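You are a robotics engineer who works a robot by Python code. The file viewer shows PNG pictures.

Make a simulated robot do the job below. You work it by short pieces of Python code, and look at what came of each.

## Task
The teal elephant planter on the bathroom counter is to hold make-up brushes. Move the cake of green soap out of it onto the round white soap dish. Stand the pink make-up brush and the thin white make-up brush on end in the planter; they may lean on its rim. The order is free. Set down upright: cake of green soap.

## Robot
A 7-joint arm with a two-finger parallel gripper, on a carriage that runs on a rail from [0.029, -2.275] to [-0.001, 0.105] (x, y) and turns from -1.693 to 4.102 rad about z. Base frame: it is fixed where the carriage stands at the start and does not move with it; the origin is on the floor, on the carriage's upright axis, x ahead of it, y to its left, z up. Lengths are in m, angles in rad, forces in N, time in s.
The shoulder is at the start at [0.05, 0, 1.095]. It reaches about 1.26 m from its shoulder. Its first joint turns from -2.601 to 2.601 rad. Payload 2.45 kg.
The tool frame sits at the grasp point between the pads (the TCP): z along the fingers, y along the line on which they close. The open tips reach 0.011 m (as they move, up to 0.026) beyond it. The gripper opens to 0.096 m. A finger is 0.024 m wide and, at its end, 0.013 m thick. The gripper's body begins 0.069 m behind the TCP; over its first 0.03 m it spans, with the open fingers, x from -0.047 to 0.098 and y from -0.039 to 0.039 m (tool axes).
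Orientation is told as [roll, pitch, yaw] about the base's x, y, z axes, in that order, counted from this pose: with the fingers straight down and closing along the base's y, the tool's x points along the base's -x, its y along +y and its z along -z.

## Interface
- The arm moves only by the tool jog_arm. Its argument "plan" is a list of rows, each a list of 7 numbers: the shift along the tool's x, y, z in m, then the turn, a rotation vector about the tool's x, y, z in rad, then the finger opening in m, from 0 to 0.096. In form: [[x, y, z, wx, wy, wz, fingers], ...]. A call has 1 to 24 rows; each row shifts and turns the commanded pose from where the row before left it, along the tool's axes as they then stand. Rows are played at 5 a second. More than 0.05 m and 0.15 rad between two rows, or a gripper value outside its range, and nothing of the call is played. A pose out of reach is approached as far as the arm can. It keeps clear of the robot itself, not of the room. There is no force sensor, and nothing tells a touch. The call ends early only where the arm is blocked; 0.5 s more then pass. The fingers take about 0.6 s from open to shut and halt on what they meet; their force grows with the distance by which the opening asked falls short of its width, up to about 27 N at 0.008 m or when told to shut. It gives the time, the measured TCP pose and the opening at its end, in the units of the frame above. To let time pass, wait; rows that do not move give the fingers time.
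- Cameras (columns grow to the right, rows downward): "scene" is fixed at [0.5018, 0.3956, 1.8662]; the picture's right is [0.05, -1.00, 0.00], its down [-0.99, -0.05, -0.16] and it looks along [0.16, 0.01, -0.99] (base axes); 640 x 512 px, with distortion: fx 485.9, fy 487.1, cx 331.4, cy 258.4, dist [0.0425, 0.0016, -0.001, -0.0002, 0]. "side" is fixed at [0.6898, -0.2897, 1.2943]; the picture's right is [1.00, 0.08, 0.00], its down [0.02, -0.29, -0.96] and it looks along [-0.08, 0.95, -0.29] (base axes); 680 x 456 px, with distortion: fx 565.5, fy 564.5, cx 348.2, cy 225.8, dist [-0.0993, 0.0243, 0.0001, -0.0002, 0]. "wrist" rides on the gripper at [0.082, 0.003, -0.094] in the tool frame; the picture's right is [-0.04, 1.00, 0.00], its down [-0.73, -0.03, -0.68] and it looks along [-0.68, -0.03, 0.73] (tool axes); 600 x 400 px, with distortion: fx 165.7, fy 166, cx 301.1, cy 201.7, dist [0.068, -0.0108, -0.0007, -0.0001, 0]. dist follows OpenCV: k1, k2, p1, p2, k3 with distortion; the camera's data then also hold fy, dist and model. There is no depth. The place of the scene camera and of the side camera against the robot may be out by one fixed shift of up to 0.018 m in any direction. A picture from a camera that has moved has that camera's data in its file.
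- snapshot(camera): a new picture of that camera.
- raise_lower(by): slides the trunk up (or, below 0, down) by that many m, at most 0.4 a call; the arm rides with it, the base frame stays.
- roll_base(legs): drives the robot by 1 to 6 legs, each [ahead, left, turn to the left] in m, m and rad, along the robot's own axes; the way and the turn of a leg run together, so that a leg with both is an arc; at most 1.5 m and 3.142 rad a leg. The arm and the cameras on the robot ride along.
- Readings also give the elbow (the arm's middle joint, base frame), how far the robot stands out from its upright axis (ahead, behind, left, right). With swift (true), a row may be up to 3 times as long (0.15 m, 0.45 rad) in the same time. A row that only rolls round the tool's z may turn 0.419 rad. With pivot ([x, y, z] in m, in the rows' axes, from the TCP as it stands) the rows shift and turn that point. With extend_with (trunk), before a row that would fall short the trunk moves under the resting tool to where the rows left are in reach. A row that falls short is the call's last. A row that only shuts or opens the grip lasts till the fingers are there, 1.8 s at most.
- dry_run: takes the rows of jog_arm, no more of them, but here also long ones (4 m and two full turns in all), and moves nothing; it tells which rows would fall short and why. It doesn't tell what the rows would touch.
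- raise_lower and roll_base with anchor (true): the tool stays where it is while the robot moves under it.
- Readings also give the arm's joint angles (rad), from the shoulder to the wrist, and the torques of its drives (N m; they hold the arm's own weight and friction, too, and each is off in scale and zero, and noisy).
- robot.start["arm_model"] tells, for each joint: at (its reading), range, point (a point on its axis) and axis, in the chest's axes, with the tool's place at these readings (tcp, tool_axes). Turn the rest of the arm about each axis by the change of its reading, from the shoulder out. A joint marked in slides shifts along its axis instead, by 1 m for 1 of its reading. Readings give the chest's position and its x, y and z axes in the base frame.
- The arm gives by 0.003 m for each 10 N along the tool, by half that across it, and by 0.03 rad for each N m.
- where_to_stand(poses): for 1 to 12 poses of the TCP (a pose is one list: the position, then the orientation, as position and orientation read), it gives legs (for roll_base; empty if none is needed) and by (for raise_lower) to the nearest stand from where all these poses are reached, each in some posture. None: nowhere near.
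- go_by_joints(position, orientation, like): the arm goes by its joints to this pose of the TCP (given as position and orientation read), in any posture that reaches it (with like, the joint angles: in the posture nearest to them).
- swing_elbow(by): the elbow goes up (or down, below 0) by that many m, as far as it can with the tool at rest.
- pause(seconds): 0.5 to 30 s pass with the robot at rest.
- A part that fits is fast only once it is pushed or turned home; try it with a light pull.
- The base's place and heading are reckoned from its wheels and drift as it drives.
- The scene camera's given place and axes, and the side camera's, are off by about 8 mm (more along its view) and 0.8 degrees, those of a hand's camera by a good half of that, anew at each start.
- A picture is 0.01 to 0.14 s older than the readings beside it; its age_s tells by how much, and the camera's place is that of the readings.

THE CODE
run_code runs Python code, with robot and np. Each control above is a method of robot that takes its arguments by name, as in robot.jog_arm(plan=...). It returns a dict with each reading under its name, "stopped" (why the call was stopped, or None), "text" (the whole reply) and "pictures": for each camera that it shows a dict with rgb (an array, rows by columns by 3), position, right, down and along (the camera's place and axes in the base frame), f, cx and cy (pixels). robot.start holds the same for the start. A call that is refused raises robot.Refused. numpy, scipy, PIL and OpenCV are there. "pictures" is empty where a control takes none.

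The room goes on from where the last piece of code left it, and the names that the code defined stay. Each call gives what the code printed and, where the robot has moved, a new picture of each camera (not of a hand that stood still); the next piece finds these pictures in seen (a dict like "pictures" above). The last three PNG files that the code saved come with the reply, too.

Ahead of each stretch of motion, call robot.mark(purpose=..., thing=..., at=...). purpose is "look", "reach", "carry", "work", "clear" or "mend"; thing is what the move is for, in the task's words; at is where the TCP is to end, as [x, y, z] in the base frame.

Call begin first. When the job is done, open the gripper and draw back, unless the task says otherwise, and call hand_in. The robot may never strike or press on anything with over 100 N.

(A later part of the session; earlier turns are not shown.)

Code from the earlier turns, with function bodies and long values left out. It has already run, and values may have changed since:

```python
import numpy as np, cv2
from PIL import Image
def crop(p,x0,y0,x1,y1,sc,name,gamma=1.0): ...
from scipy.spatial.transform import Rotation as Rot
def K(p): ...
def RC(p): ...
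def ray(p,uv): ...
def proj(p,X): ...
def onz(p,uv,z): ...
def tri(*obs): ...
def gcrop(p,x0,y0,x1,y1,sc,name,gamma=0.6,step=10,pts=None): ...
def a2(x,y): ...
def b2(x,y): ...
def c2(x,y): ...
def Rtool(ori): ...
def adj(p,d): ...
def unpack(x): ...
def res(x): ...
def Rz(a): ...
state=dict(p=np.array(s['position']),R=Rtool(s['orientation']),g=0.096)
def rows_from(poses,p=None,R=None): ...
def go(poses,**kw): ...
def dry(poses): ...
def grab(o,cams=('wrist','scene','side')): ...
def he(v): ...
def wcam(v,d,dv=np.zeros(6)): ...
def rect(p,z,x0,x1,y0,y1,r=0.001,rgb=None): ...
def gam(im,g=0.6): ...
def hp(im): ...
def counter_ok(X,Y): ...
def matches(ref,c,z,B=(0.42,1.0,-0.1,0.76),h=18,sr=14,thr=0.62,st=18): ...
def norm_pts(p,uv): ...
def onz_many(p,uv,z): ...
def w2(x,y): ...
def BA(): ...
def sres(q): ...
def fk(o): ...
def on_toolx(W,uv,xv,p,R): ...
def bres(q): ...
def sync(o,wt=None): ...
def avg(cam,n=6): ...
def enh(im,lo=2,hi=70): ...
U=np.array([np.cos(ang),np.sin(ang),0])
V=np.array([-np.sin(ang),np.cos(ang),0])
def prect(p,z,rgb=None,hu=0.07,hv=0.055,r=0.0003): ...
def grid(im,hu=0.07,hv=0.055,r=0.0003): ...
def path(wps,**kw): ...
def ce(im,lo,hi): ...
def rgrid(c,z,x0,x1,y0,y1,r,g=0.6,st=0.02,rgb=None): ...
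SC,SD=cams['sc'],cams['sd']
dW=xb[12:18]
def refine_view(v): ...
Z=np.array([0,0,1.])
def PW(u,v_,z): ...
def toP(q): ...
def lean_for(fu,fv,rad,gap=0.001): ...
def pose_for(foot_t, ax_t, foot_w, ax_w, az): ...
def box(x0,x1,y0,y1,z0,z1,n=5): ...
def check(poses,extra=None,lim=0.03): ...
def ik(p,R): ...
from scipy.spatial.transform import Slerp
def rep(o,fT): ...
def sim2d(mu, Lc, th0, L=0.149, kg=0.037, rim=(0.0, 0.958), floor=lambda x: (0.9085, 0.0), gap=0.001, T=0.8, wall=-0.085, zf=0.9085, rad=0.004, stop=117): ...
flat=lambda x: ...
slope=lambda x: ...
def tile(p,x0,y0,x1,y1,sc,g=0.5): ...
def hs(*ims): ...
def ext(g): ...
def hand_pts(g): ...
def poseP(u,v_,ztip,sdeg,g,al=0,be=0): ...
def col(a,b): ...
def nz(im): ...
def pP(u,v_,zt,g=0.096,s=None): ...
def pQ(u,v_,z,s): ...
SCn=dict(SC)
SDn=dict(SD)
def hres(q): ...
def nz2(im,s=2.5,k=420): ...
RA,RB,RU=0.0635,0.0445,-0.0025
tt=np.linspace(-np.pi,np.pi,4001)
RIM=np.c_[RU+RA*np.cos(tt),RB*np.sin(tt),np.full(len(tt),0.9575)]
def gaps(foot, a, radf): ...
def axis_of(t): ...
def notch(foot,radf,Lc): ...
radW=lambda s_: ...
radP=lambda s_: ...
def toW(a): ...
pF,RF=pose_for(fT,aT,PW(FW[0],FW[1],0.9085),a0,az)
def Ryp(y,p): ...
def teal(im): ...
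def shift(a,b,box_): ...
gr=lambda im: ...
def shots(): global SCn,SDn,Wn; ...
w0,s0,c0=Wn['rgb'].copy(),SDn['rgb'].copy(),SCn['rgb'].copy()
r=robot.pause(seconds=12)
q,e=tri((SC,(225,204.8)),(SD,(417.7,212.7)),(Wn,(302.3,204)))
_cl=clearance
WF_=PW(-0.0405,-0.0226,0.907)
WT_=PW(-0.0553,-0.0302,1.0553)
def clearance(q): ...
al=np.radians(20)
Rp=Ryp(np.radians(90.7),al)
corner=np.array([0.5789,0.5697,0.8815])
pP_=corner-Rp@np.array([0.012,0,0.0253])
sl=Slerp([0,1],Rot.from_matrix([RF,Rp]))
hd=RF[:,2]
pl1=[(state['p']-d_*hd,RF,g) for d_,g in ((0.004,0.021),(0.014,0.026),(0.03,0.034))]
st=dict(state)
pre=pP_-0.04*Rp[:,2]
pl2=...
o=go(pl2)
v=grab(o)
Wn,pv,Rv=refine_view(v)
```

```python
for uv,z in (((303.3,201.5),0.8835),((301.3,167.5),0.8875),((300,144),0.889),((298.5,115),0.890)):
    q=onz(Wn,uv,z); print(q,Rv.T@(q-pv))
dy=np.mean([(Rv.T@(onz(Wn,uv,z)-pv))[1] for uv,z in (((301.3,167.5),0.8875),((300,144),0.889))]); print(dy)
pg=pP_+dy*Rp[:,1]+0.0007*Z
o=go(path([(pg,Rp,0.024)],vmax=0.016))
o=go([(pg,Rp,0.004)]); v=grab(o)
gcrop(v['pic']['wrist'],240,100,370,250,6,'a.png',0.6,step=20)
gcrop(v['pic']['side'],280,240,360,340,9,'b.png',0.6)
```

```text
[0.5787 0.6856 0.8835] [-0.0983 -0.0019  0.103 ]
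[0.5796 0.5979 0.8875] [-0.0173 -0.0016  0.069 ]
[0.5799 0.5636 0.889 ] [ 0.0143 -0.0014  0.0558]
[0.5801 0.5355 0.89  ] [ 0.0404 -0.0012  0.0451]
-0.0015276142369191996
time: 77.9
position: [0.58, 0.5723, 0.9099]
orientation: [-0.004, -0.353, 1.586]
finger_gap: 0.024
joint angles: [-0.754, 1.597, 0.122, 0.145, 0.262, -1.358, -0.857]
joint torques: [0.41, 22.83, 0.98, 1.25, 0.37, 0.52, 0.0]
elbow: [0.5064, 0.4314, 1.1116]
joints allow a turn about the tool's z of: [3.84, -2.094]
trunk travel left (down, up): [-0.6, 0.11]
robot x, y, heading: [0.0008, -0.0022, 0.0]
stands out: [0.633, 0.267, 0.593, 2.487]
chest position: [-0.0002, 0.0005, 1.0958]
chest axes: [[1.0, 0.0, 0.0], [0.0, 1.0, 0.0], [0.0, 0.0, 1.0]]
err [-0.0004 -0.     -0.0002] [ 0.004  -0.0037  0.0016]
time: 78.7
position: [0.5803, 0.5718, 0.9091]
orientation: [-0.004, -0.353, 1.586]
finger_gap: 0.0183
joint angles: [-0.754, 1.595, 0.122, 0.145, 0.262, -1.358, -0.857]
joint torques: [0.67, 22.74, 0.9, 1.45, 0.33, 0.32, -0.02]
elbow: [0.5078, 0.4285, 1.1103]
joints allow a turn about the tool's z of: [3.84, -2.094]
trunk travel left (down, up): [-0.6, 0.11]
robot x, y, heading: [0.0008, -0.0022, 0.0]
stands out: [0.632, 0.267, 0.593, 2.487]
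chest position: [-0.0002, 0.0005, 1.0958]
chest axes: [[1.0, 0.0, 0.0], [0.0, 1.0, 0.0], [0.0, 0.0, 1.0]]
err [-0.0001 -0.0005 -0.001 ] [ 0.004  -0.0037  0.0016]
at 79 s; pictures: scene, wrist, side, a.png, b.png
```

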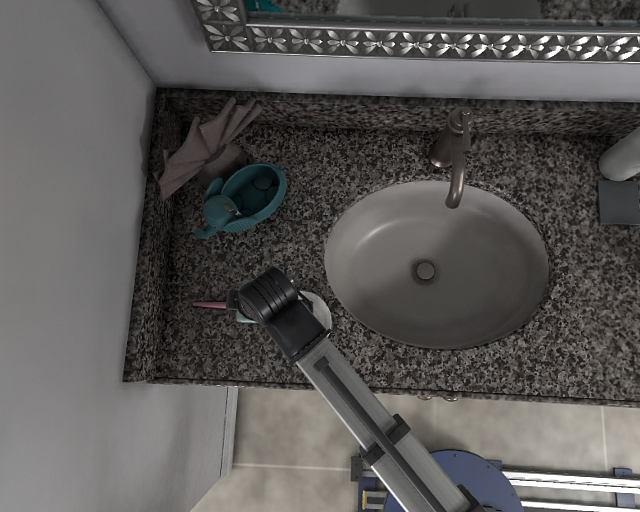

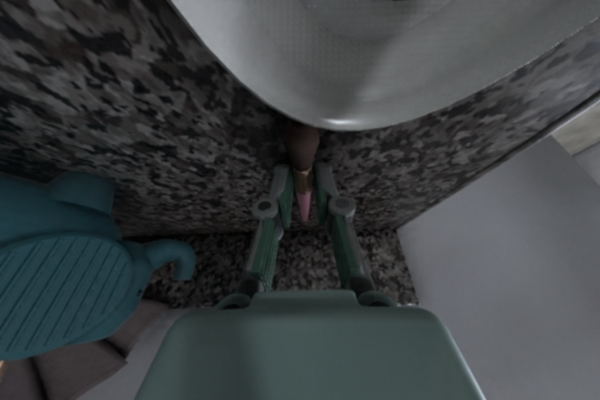

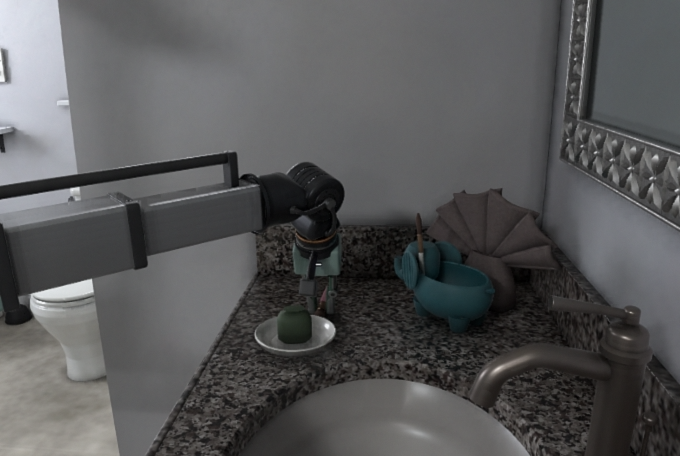

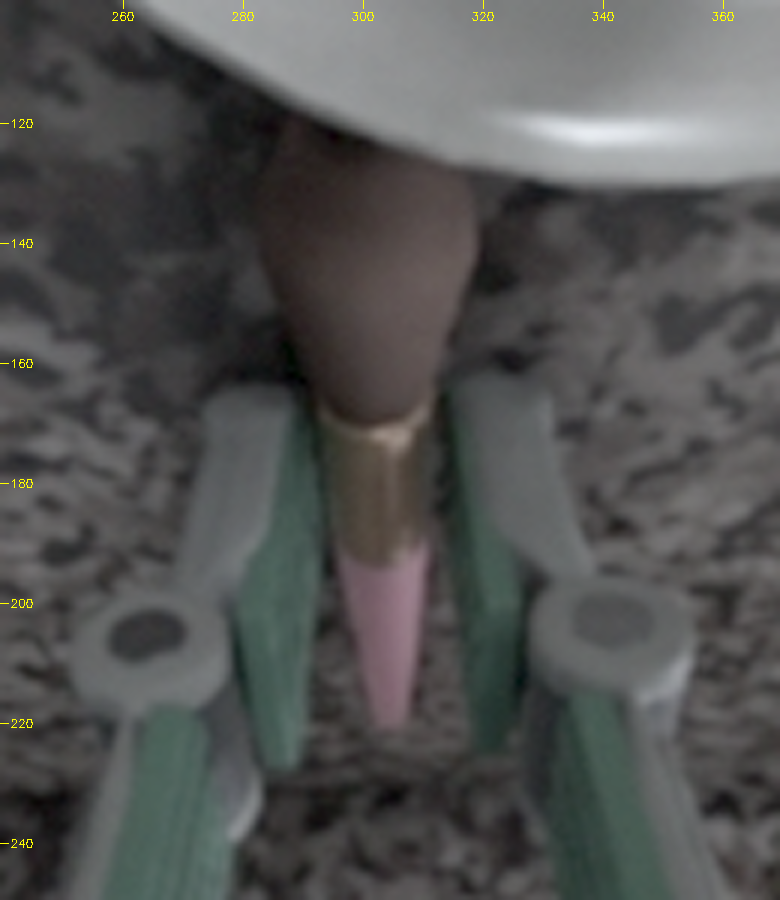

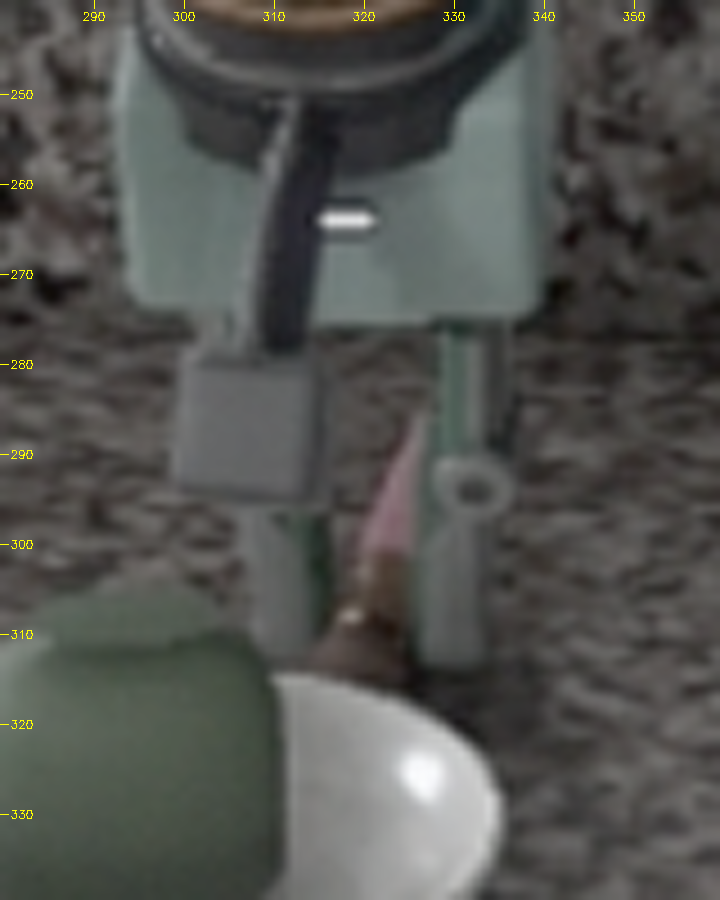

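```python
robot.mark(purpose='carry',thing='pink make-up brush',at=[0.79,0.61,1.025])
o=go(path([(pg+[0,0.007,0.012],Rp,0.004),(pg+[0.004,0.004,0.06],Rp,0.004),(pg+[0.02,-0.02,0.115],Ryp(1.3,0.3),0.004)],vmax=0.03))
v=grab(o); Wn,pv,Rv=refine_view(v)
gcrop(v['pic']['wrist'],240,80,370,250,6,'a.png',0.6,step=20)
gcrop(v['pic']['side'],290,190,400,300,9,'b.png',0.6); gcrop(v['pic']['scene'],170,240,300,340,8,'c.png',0.6)
```

```text
time: 80.7
position: [0.5999, 0.5522, 1.0247]
orientation: [-0.004, -0.304, 1.302]
finger_gap: 0.0183
joint angles: [-0.745, 1.758, 0.126, 0.148, 0.157, -1.494, -0.546]
joint torques: [0.33, 23.71, 7.06, 5.87, 0.19, 0.37, 0.02]
elbow: [0.5067, 0.4212, 1.2135]
joints allow a turn about the tool's z of: [3.491, -2.443]
trunk travel left (down, up): [-0.6, 0.11]
robot x, y, heading: [0.0008, -0.0022, 0.0]
stands out: [0.639, 0.267, 0.577, 2.487]
chest position: [-0.0002, 0.0005, 1.0958]
chest axes: [[1.0, 0.0, 0.0], [0.0, 1.0, 0.0], [0.0, 0.0, 1.0]]
err [-0.0005 -0.0001 -0.0004] [ 0.0028 -0.0047  0.0008]
matches 103 corr [-0.0009 -0.     -0.0004  0.0008 -0.0001 -0.0012]
at 81 s; pictures: scene, wrist, side, a.png, b.png, c.png
```

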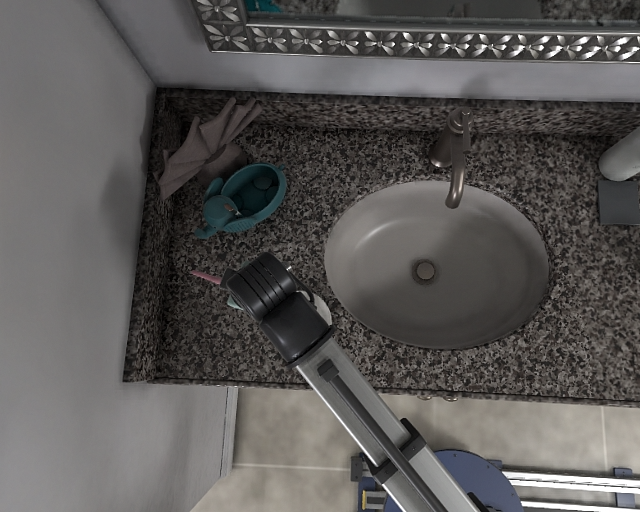

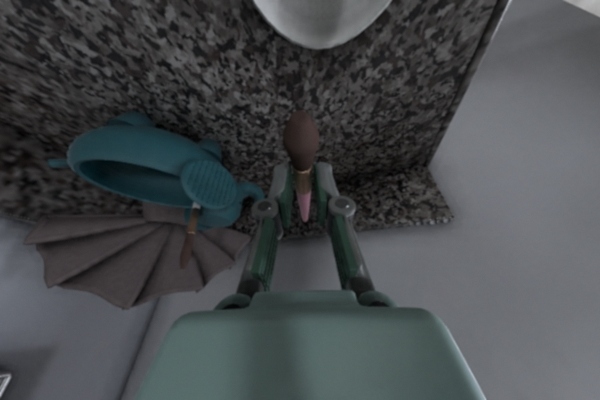

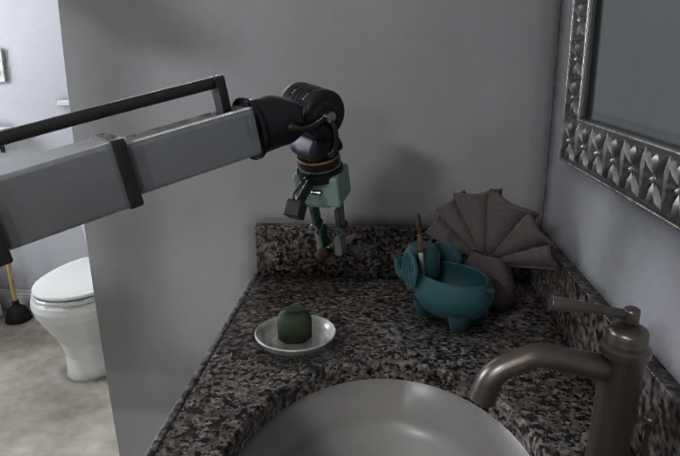

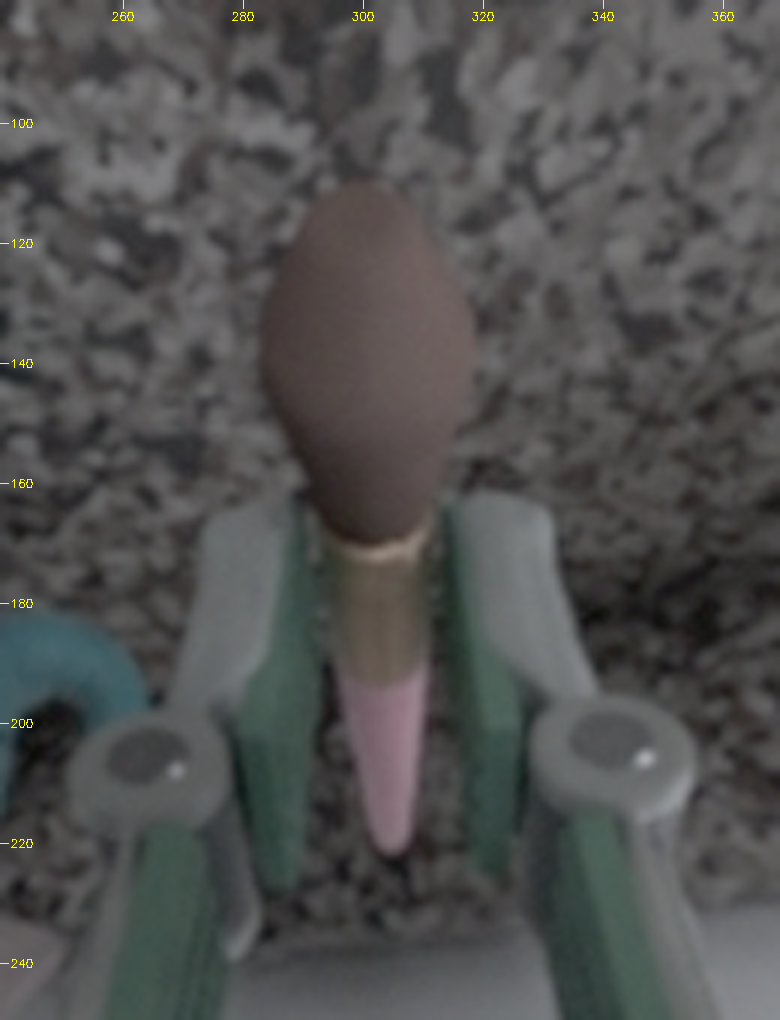

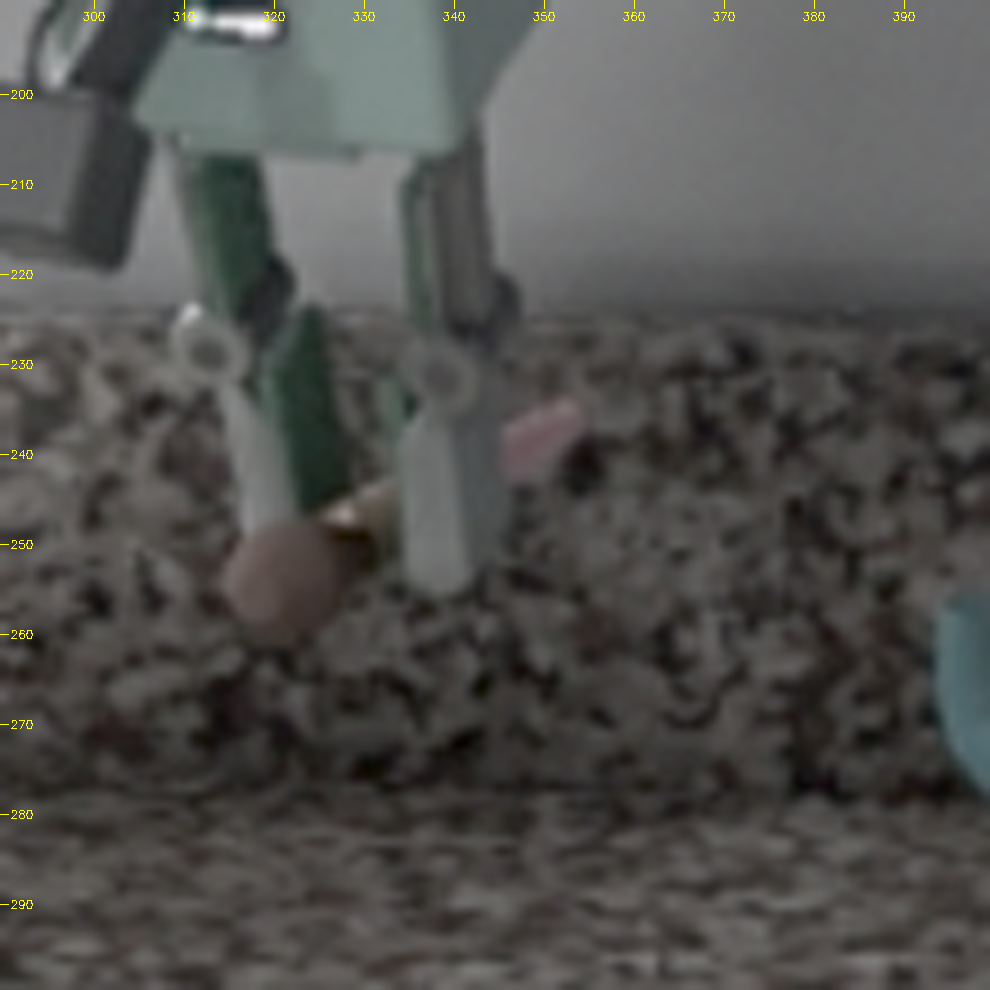

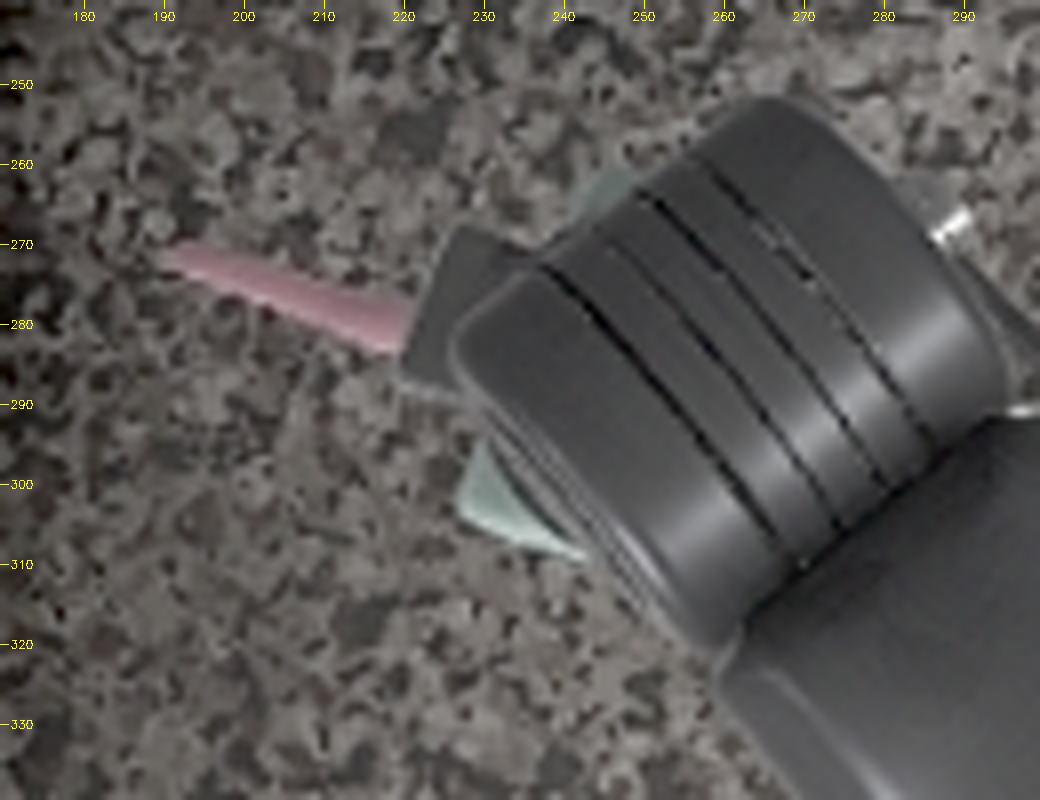

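```python
q,e=tri((Wn,(304.7,219.3)),(SD,(352,236)),(SC,(190.3,271.3))); fTp=Rv.T@(q-pv); print('foot',fTp,e)
q,e=tri((Wn,(300.8,137)),(SD,(321,254.3))); bT=Rv.T@(q-pv); print('bulge',bT,e,np.linalg.norm(bT-fTp))
aTp=(bT-fTp)/np.linalg.norm(bT-fTp); print(aTp,np.degrees(np.arcsin(-aTp[2])))
# white brush as it stands
q1,e1=tri((SC,(225,204.8)),(SD,(417.7,212.7))); q2,e2=tri((SC,(235.5,211.8)),(SD,(420.5,252))); print(toP(q1),toP(q2),e1,e2)
aWh=toP(WT_)[0]-toP(WF_)[0]; aWh/=np.linalg.norm(aWh); print(gaps(toP(WF_)[0],aWh,radW)[:2])
radPh=lambda s_:0.0037+0.0073*np.minimum(s_/0.145,1)
RIM0=RIM.copy(); RA0,RB0=RA,RB; RA,RB=RA0-0.002,RB0-0.002; RIM=np.c_[RU+RA*np.cos(tt),RB*np.sin(tt),np.full(len(tt),0.9575)]
print('white',gaps(toP(WF_)[0],aWh,radW)[:2])
for ft in [(-.035,.020),(-.036,.021),(-.037,.0215),(-.037,.0205),(-.038,.022)]: notch(np.r_[ft,0.906],radPh,0.10)
```

```text
foot [-0.0952  0.0007  0.0635] [0.0011, 0.0011, 0.0004]
bulge [0.0399 0.0006 0.0067] [0.0003, 0.0003] 0.14659240446491487
[ 0.9217 -0.0008 -0.3879] 22.82695570963148
[[-0.0554 -0.0306  1.0556]] [[-0.0481 -0.0278  0.9892]] [0.0006, 0.0006] [0.0005, 0.0005]
(np.float64(0.002558720694272741), np.float64(-0.00022951702575726594))
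white (np.float64(0.0006054324433221697), np.float64(-0.00022951702575726594))
foot [-0.035  0.02   0.906] tilt [-0.1309  0.0997] deg 9.3 N rim/head [0.3046 0.0875] mu needed 0.31
foot [-0.036  0.021  0.906] tilt [-0.1123  0.0807] deg 7.9 N rim/head [0.2572 0.0808] mu needed 0.26
foot [-0.037   0.0215  0.906 ] tilt [-0.0942  0.0707] deg 6.7 N rim/head [0.2211 0.0651] mu needed 0.23
foot [-0.037   0.0205  0.906 ] tilt [-0.0952  0.089 ] deg 7.4 N rim/head [0.2467 0.0493] mu needed 0.25
foot [-0.038  0.022  0.906] tilt [-0.076   0.0608] deg 5.6 N rim/head [0.1844 0.0488] mu needed 0.19
at 81 s; pictures: none, as the robot has not moved
```

```python
FPk=np.array([-0.037,0.0215,0.909]); a0=toW(axis_of([-0.072,0.056]))
pF,RF=pose_for(fTp,aTp,PW(*FPk),a0,1.72); print(pF,RF)
Ls=np.linspace(0,.167,40); brushP={'brush':fTp+Ls[:,None]*aTp}
hov=pF+0.022*U-0.004*V+0.068*Z
pl=path([(np.array([0.66,0.50,1.09]),Ryp(0.35,0.0),0.004),(np.array([0.745,0.485,1.13]),Ryp(-0.7,-0.55),0.004),(np.array([0.80,0.535,1.125]),Ryp(-1.3,-0.95),0.004),(hov,RF,0.004)],vmax=0.04,wmax=0.147)
print(len(pl)); check(pl,brushP,lim=0.045); print([ik(p,R).tolist() for p,R,g in pl[::3]],ik(hov,RF),ik(pF,RF))
pl2=[(hov+(pF-hov)*np.array([f_**2,f_**2,f_]),RF,0.018) for f_ in np.linspace(0.2,1,5)]
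check(pl2,brushP,lim=0.03); check([(pF-d_*RF[:,2],RF,0.032) for d_ in (0,0.02,0.05)],lim=0.03)
dry(pl+[(p,R,0.004) for p,R,g in pl2])
```

```text
[0.7908 0.6019 1.0229] [[-0.063   0.9889 -0.1344]
 [ 0.4656  0.1482  0.8725]
 [ 0.8827 -0.0076 -0.4698]]
24
{('brush', 'ears'): (0.0197, 3), ('brush', 'belly'): (0.0231, 23), ('brush', 'WHITE'): (0.026, 5), ('brush', 'head'): (0.0272, 23), ('finger', 'WHITE'): (0.0412, 23)}
[[-0.74, 1.77, 0.74, 0.14, -1.52], [-0.72, 1.81, 0.77, 0.05, -1.66], [-0.69, 1.83, 0.81, 0.01, -1.8], [-0.63, 1.84, 0.85, 0.13, -1.92], [-0.56, 1.83, 0.89, 0.33, -1.99], [-0.49, 1.82, 0.91, 0.54, -1.98], [-0.43, 1.78, 0.91, 0.78, -1.79], [-0.44, 1.73, 0.89, 0.96, -1.49]] [-0.47  1.68  0.88  1.04 -1.35] [-0.49  1.6   0.88  1.05 -1.29]
{('brush', 'belly'): (0.0053, 4), ('brush', 'head'): (0.0056, 4), ('finger', 'ears'): (0.0071, 4), ('finger', 'head'): (0.0074, 4), ('brush', 'legs'): (0.009, 4), ('brush', 'ears'): (0.016, 4), ('finger', 'WHITE'): (0.0209, 4), ('knuckle', 'WHITE'): (0.0232, 4), ('link', 'WHITE'): (0.0241, 4), ('knuckle', 'ears'): (0.0264, 4), ('link', 'ears'): (0.0291, 4), ('link', 'head'): (0.0297, 4)}
{('finger', 'ears'): (0.0069, 0), ('finger', 'head'): (0.0072, 0), ('finger', 'WHITE'): (0.0139, 0), ('knuckle', 'WHITE'): (0.0169, 0), ('link', 'WHITE'): (0.0177, 0), ('knuckle', 'ears'): (0.0248, 0), ('link', 'head'): (0.0289, 0), ('link', 'ears'): (0.0289, 0), ('finger', 'roll'): (0.0299, 0), ('knuckle', 'head'): (0.0299, 0)}
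29 every row is in reach
at 81 s; pictures: scene, wrist, side
```

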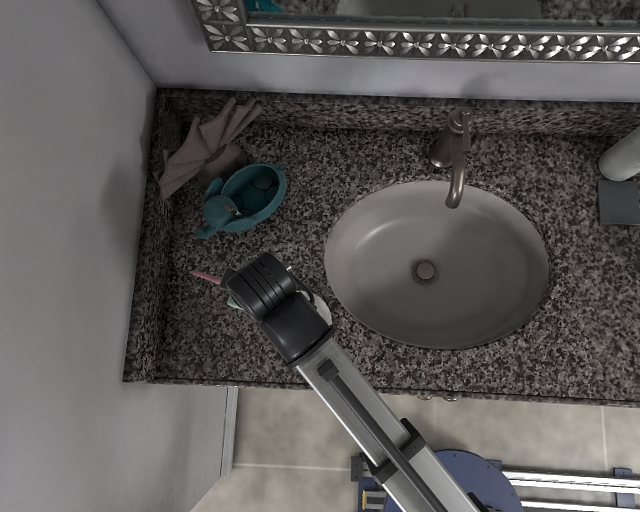

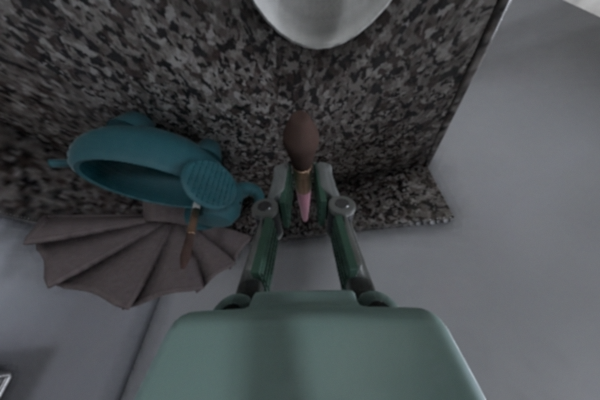

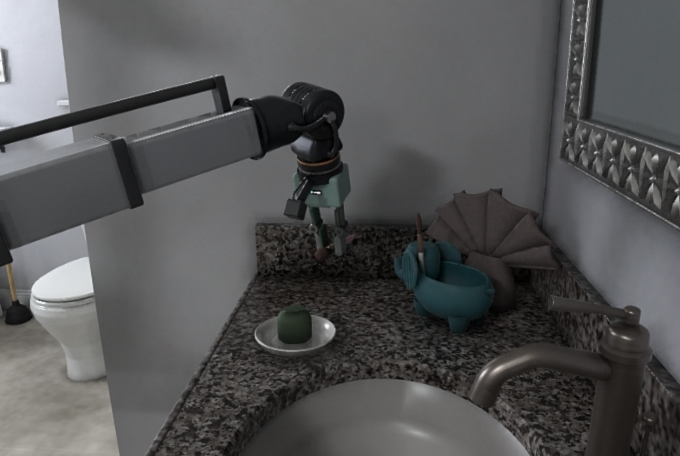

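```python
pl=path([(np.array([0.635,0.48,1.09]),Ryp(0.45,0.15),0.004),(np.array([0.735,0.455,1.125]),Ryp(-0.75,-0.38),0.004),(np.array([0.81,0.53,1.125]),Ryp(-1.33,-0.92),0.004),(hov,RF,0.004)],vmax=0.04,wmax=0.147)
print(len(pl)); check(pl,brushP,lim=0.05); J=np.array([ik(p,R) for p,R,g in pl]); print(J.min(0),J.max(0))
assert J[:,4].min()>-1.96
o=go(pl); v=grab(o); Wn,pv,Rv=refine_view(v); rep(o,fTp); print('cmd',toP(state['p']+state['R']@fTp),'refined',toP(pv+Rv@fTp))
gcrop(v['pic']['wrist'],220,100,390,320,5,'a.png',0.55,step=20)
gcrop(v['pic']['side'],390,140,510,310,7,'b.png',0.6); gcrop(v['pic']['scene'],185,135,295,245,9,'c.png',0.5)
```

```text
24
{('brush', 'belly'): (0.0231, 23), ('brush', 'ears'): (0.0247, 2), ('brush', 'head'): (0.0272, 23), ('finger', 'WHITE'): (0.0412, 23), ('brush', 'WHITE'): (0.0429, 4), ('brush', 'roll'): (0.0484, 23)}
[-0.74  1.68  0.73 -0.03 -1.94] [-0.42  1.86  0.9   1.04 -1.35]
time: 86.0
position: [0.799, 0.5826, 1.0923]
orientation: [-0.009, 1.081, -1.425]
finger_gap: 0.0183
joint angles: [-0.468, 1.684, 0.199, 0.22, 1.035, -1.353, 1.827]
joint torques: [0.45, 27.81, 3.98, 3.36, 1.39, 0.51, -0.07]
elbow: [0.7409, 0.3484, 1.1837]
joints allow a turn about the tool's z of: [1.047, -4.712]
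trunk travel left (down, up): [-0.6, 0.11]
robot x, y, heading: [0.0008, -0.0022, 0.0]
stands out: [0.882, 0.267, 0.614, 2.487]
chest position: [-0.0002, 0.0005, 1.0958]
chest axes: [[1.0, 0.0, 0.0], [0.0, 1.0, 0.0], [0.0, 0.0, 1.0]]
err [-0.0036 -0.0003  0.0014] [-0.0001 -0.0034  0.005 ]
matches 125 corr [ 0.0015 -0.0011 -0.0009 -0.0013 -0.0004 -0.0001]
read foot [[-0.0169  0.0149  0.9784]]
fk foot [[-0.017   0.0159  0.9792]]
cmd [[-0.015   0.0175  0.977 ]] refined [[-0.015   0.0152  0.9774]]
at 86 s; pictures: scene, wrist, side, a.png, b.png, c.png
```

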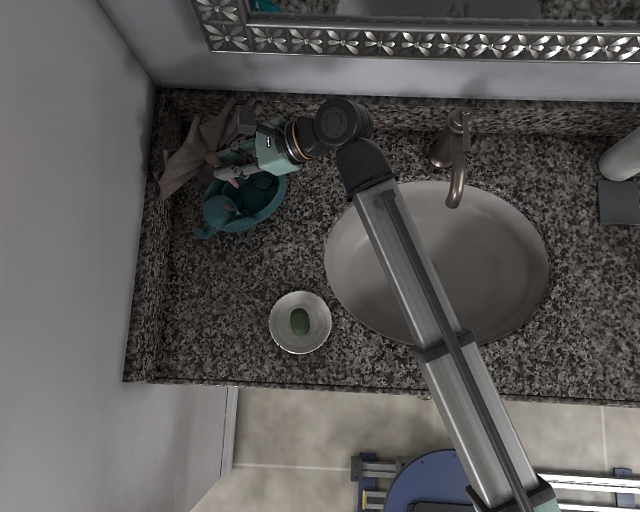

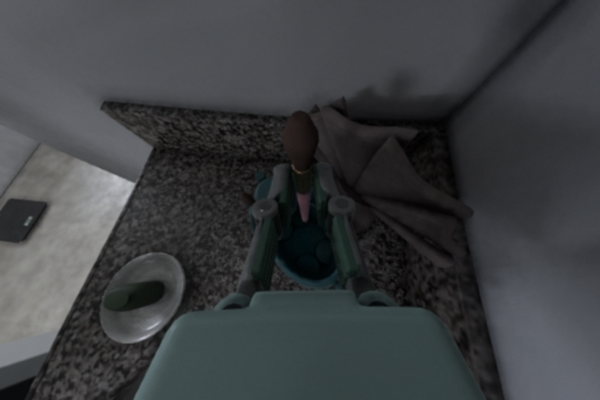

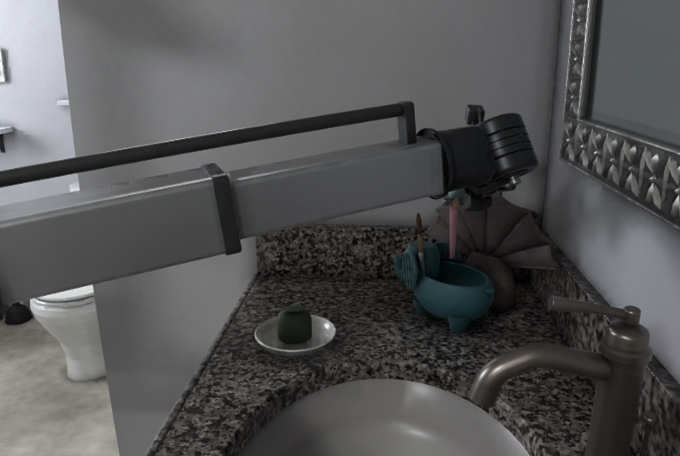

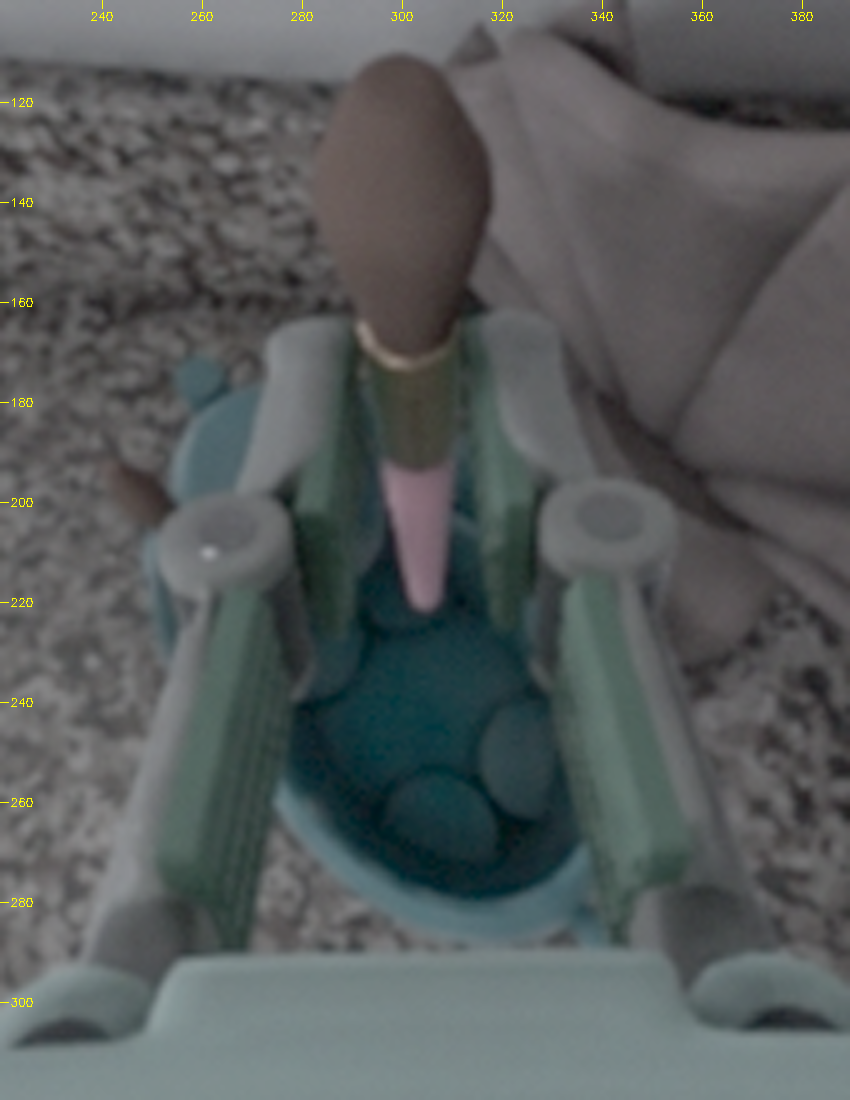

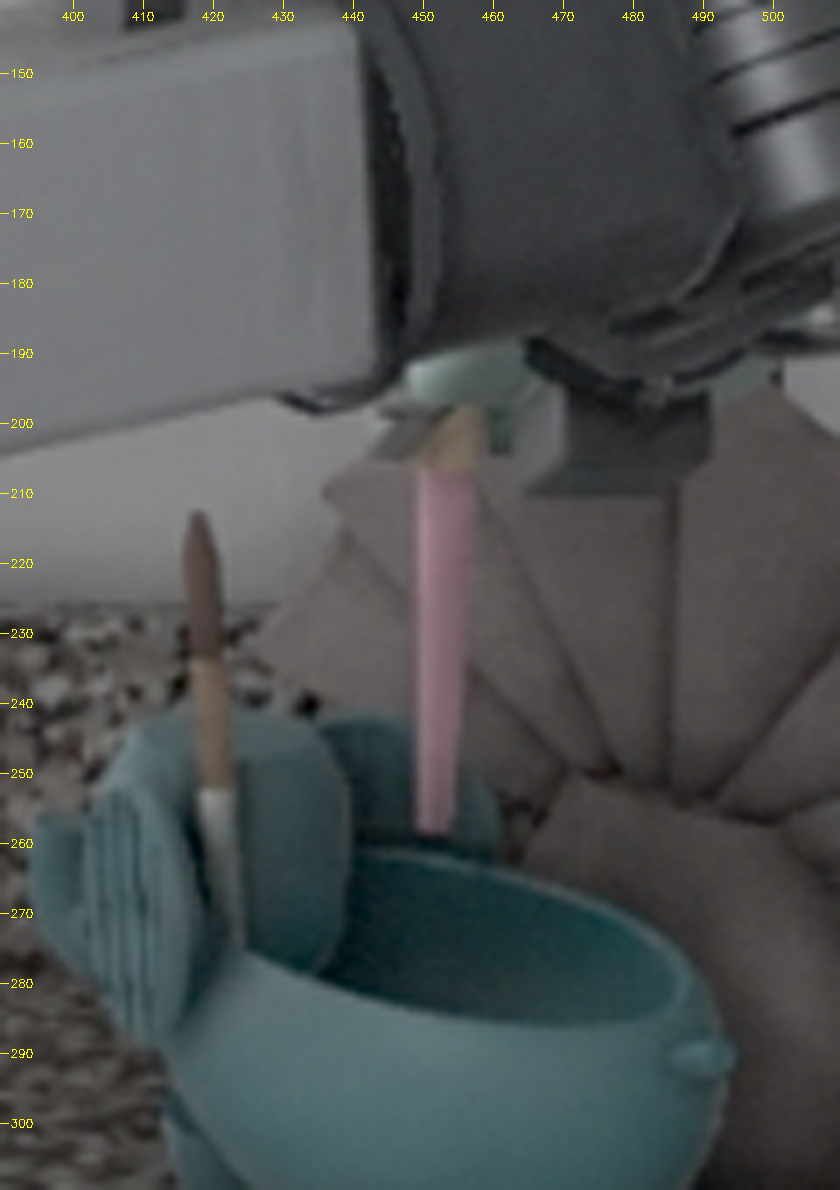

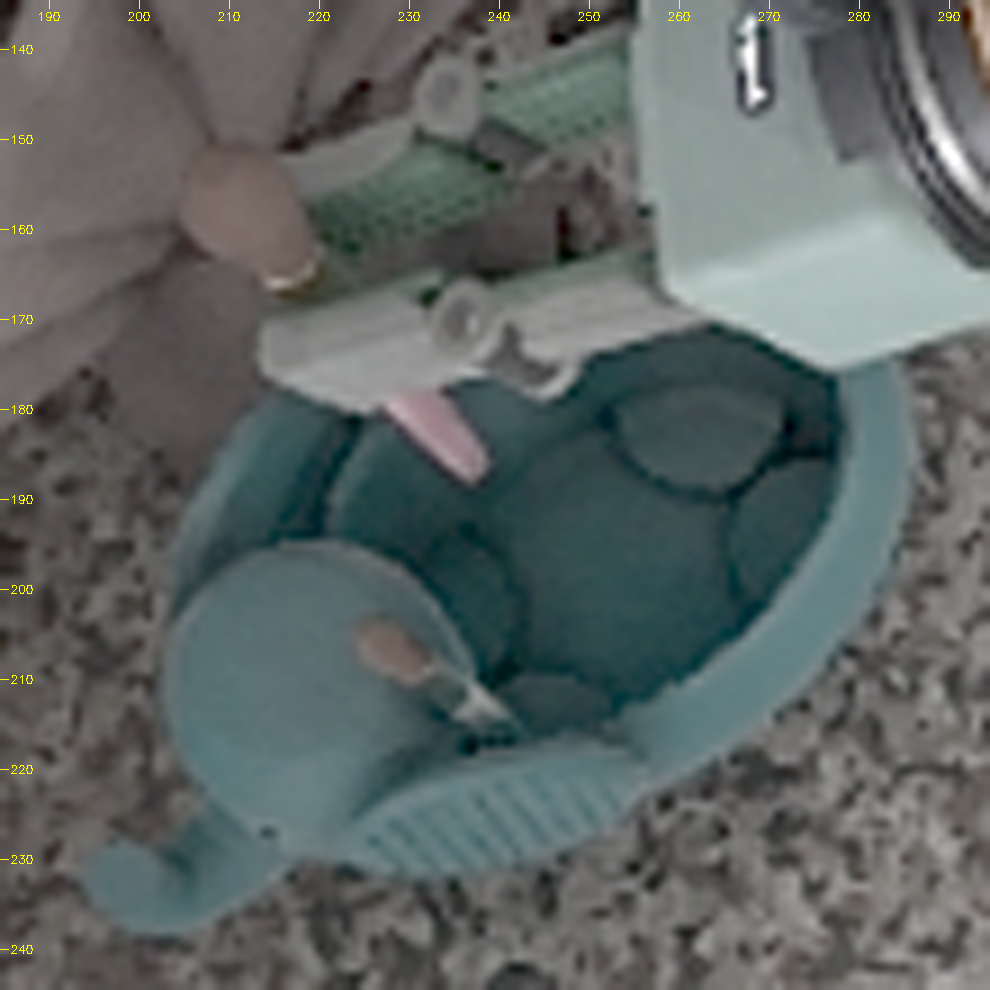

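```python
qf,e=tri((SC,(237,186.7)),(SD,(451.8,258.2)),(Wn,(304.7,219.3))); print('foot',toP(qf),e,Rv.T@(qf-pv),fTp)
print('sc+sd',toP(tri((SC,(237,186.7)),(SD,(451.8,258.2)))[0]))
qm,e=tri((SD,(453.3,206.5)),(Wn,(303.3,191.5))); print('ferr',toP(qm),e)
qb,e=tri((SC,(211.7,157.5)),(Wn,(300.3,137))); print('bulge',toP(qb),e,Rv.T@(qb-pv),bT)
for q in (qm,qb): d=toP(q)[0]-toP(qf)[0]; print(d[:2]/d[2])
d=toP(pv+Rv@bT)[0]-toP(pv+Rv@fTp)[0]; print('model',d[:2]/d[2])
A=cv2.resize(gam(avg('wrist',5).astype(np.uint8)[190:300,265:350],.45),None,fx=10,fy=10,interpolation=cv2.INTER_CUBIC)
def dots(A,cam,P_,x0,y0,sc,c):
    for u_ in proj(cam,P_): cv2.circle(A,(int((u_[0]-x0+.5)*sc),int((u_[1]-y0+.5)*sc)),2,c,-1)
dots(A,Wn,[PW(*r_) for r_ in RIM0[::50]],265,190,10,(255,0,0)); dots(A,Wn,[PW(*FPk[:2],0.905)],265,190,10,(0,255,0))
dots(A,Wn,[PW(-.0711+.0321*np.cos(t),.0321*np.sin(t),.96) for t in np.linspace(-1.5,1.5,30)],265,190,10,(255,255,0))
Image.fromarray(A).save('a.png')
```

```text
foot [[-0.0158  0.014   0.978 ]] [0.0009, 0.0005, 0.0005] [-0.0947 -0.0007  0.0632] [-0.0952  0.0007  0.0635]
sc+sd [[-0.016   0.014   0.9781]]
ferr [[-0.0192  0.0165  1.0661]] [0.001, 0.001]
bulge [[-0.0255  0.0207  1.1234]] [0.0016, 0.0016] [ 0.039  -0.0011  0.0051] [0.0399 0.0006 0.0067]
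[-0.0395  0.0284]
[-0.0673  0.0459]
model [-0.0759  0.0538]
at 86 s; pictures: a.png
```

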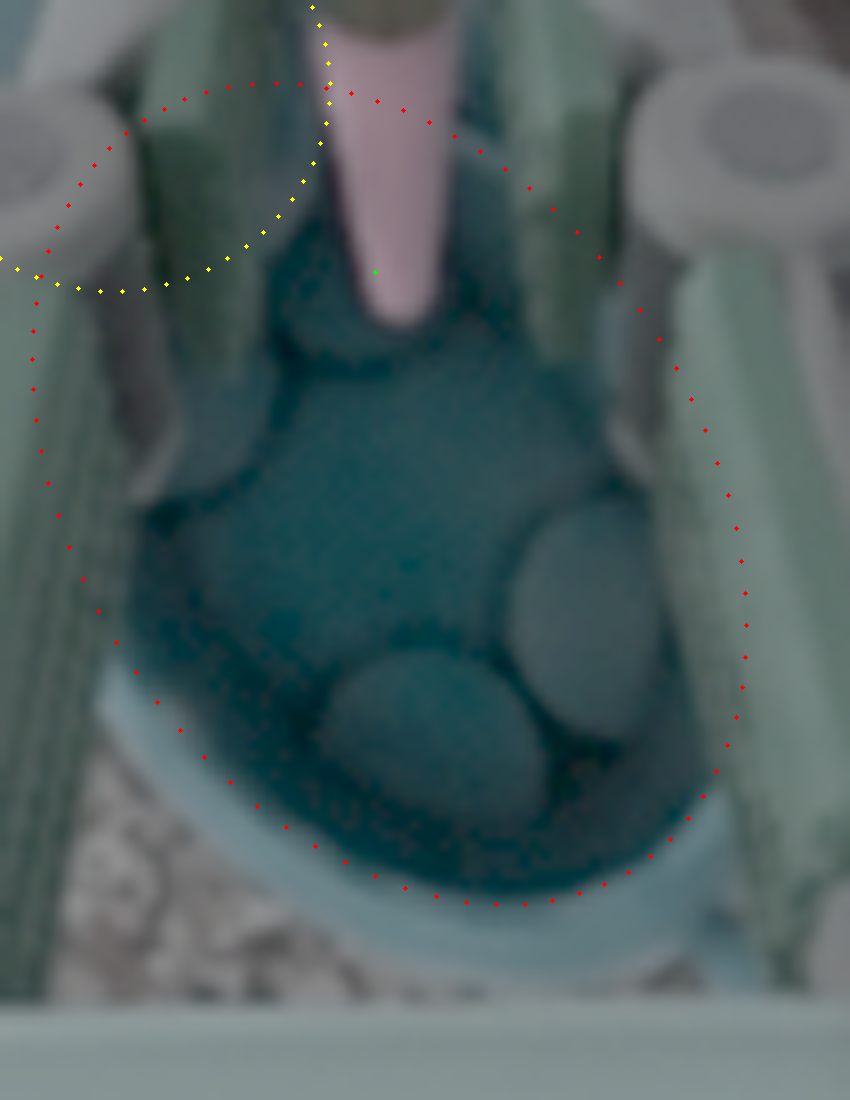

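```python
off=0.001*U+0.003*V
o=go(path([(pF+off+0.012*U-0.002*V+0.032*Z,RF,0.004),(pF+off+0.0045*U-0.0005*V+0.005*Z,RF,0.004)],vmax=0.016))
v=grab(o); Wn,pv,Rv=refine_view(v); rep(o,fTp); print('cmd',toP(state['p']+state['R']@fTp),'refined',toP(pv+Rv@fTp)); t0=np.array(o['joint torques'])
shots(); Wn0=Wn; Wn=wcam(v,dW,np.r_[pv-v['p'],Rot.from_matrix(Rv@v['R'].T).as_rotvec()]); Wn['rgb']=Wn0['rgb']
ax=[pv+Rv@(fTp+L_*aTp) for L_ in (0,0.05,0.089,0.1466)]
gcrop(Wn,265,160,345,260,10,'a.png',0.45,pts=proj(Wn,[PW(*r_) for r_ in RIM0[::50]]+[PW(-.0711+.0321*np.cos(t),.0321*np.sin(t),.96) for t in np.linspace(-1.5,1.5,30)]))
gcrop(SDn,410,215,490,295,12,'b.png',0.6,pts=proj(SD,ax)); gcrop(SCn,195,160,265,225,14,'c.png',0.5,pts=proj(SC,ax))
```

```text
time: 87.8
position: [0.795, 0.6, 1.0295]
orientation: [-0.007, 1.081, -1.423]
finger_gap: 0.0183
joint angles: [-0.489, 1.611, 0.199, 0.218, 1.047, -1.299, 1.773]
joint torques: [0.83, 27.9, 1.1, 1.44, 1.25, 0.4, -0.05]
elbow: [0.7365, 0.3641, 1.1276]
joints allow a turn about the tool's z of: [1.222, -4.712]
trunk travel left (down, up): [-0.6, 0.11]
robot x, y, heading: [0.0008, -0.0022, 0.0]
stands out: [0.875, 0.267, 0.632, 2.487]
chest position: [-0.0002, 0.0005, 1.0958]
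chest axes: [[1.0, 0.0, 0.0], [0.0, 1.0, 0.0], [0.0, 0.0, 1.0]]
err [-0.0013  0.0005  0.0016] [-0.     -0.0043  0.0052]
matches 99 corr [-0.0001 -0.0002 -0.0011 -0.0006 -0.0002  0.0008]
read foot [[-0.0325  0.0237  0.9156]]
fk foot [[-0.0343  0.0231  0.9152]]
cmd [[-0.0315  0.024   0.914 ]] refined [[-0.0323  0.0235  0.9145]]
at 88 s; pictures: scene, wrist, side, a.png, b.png, c.png
```

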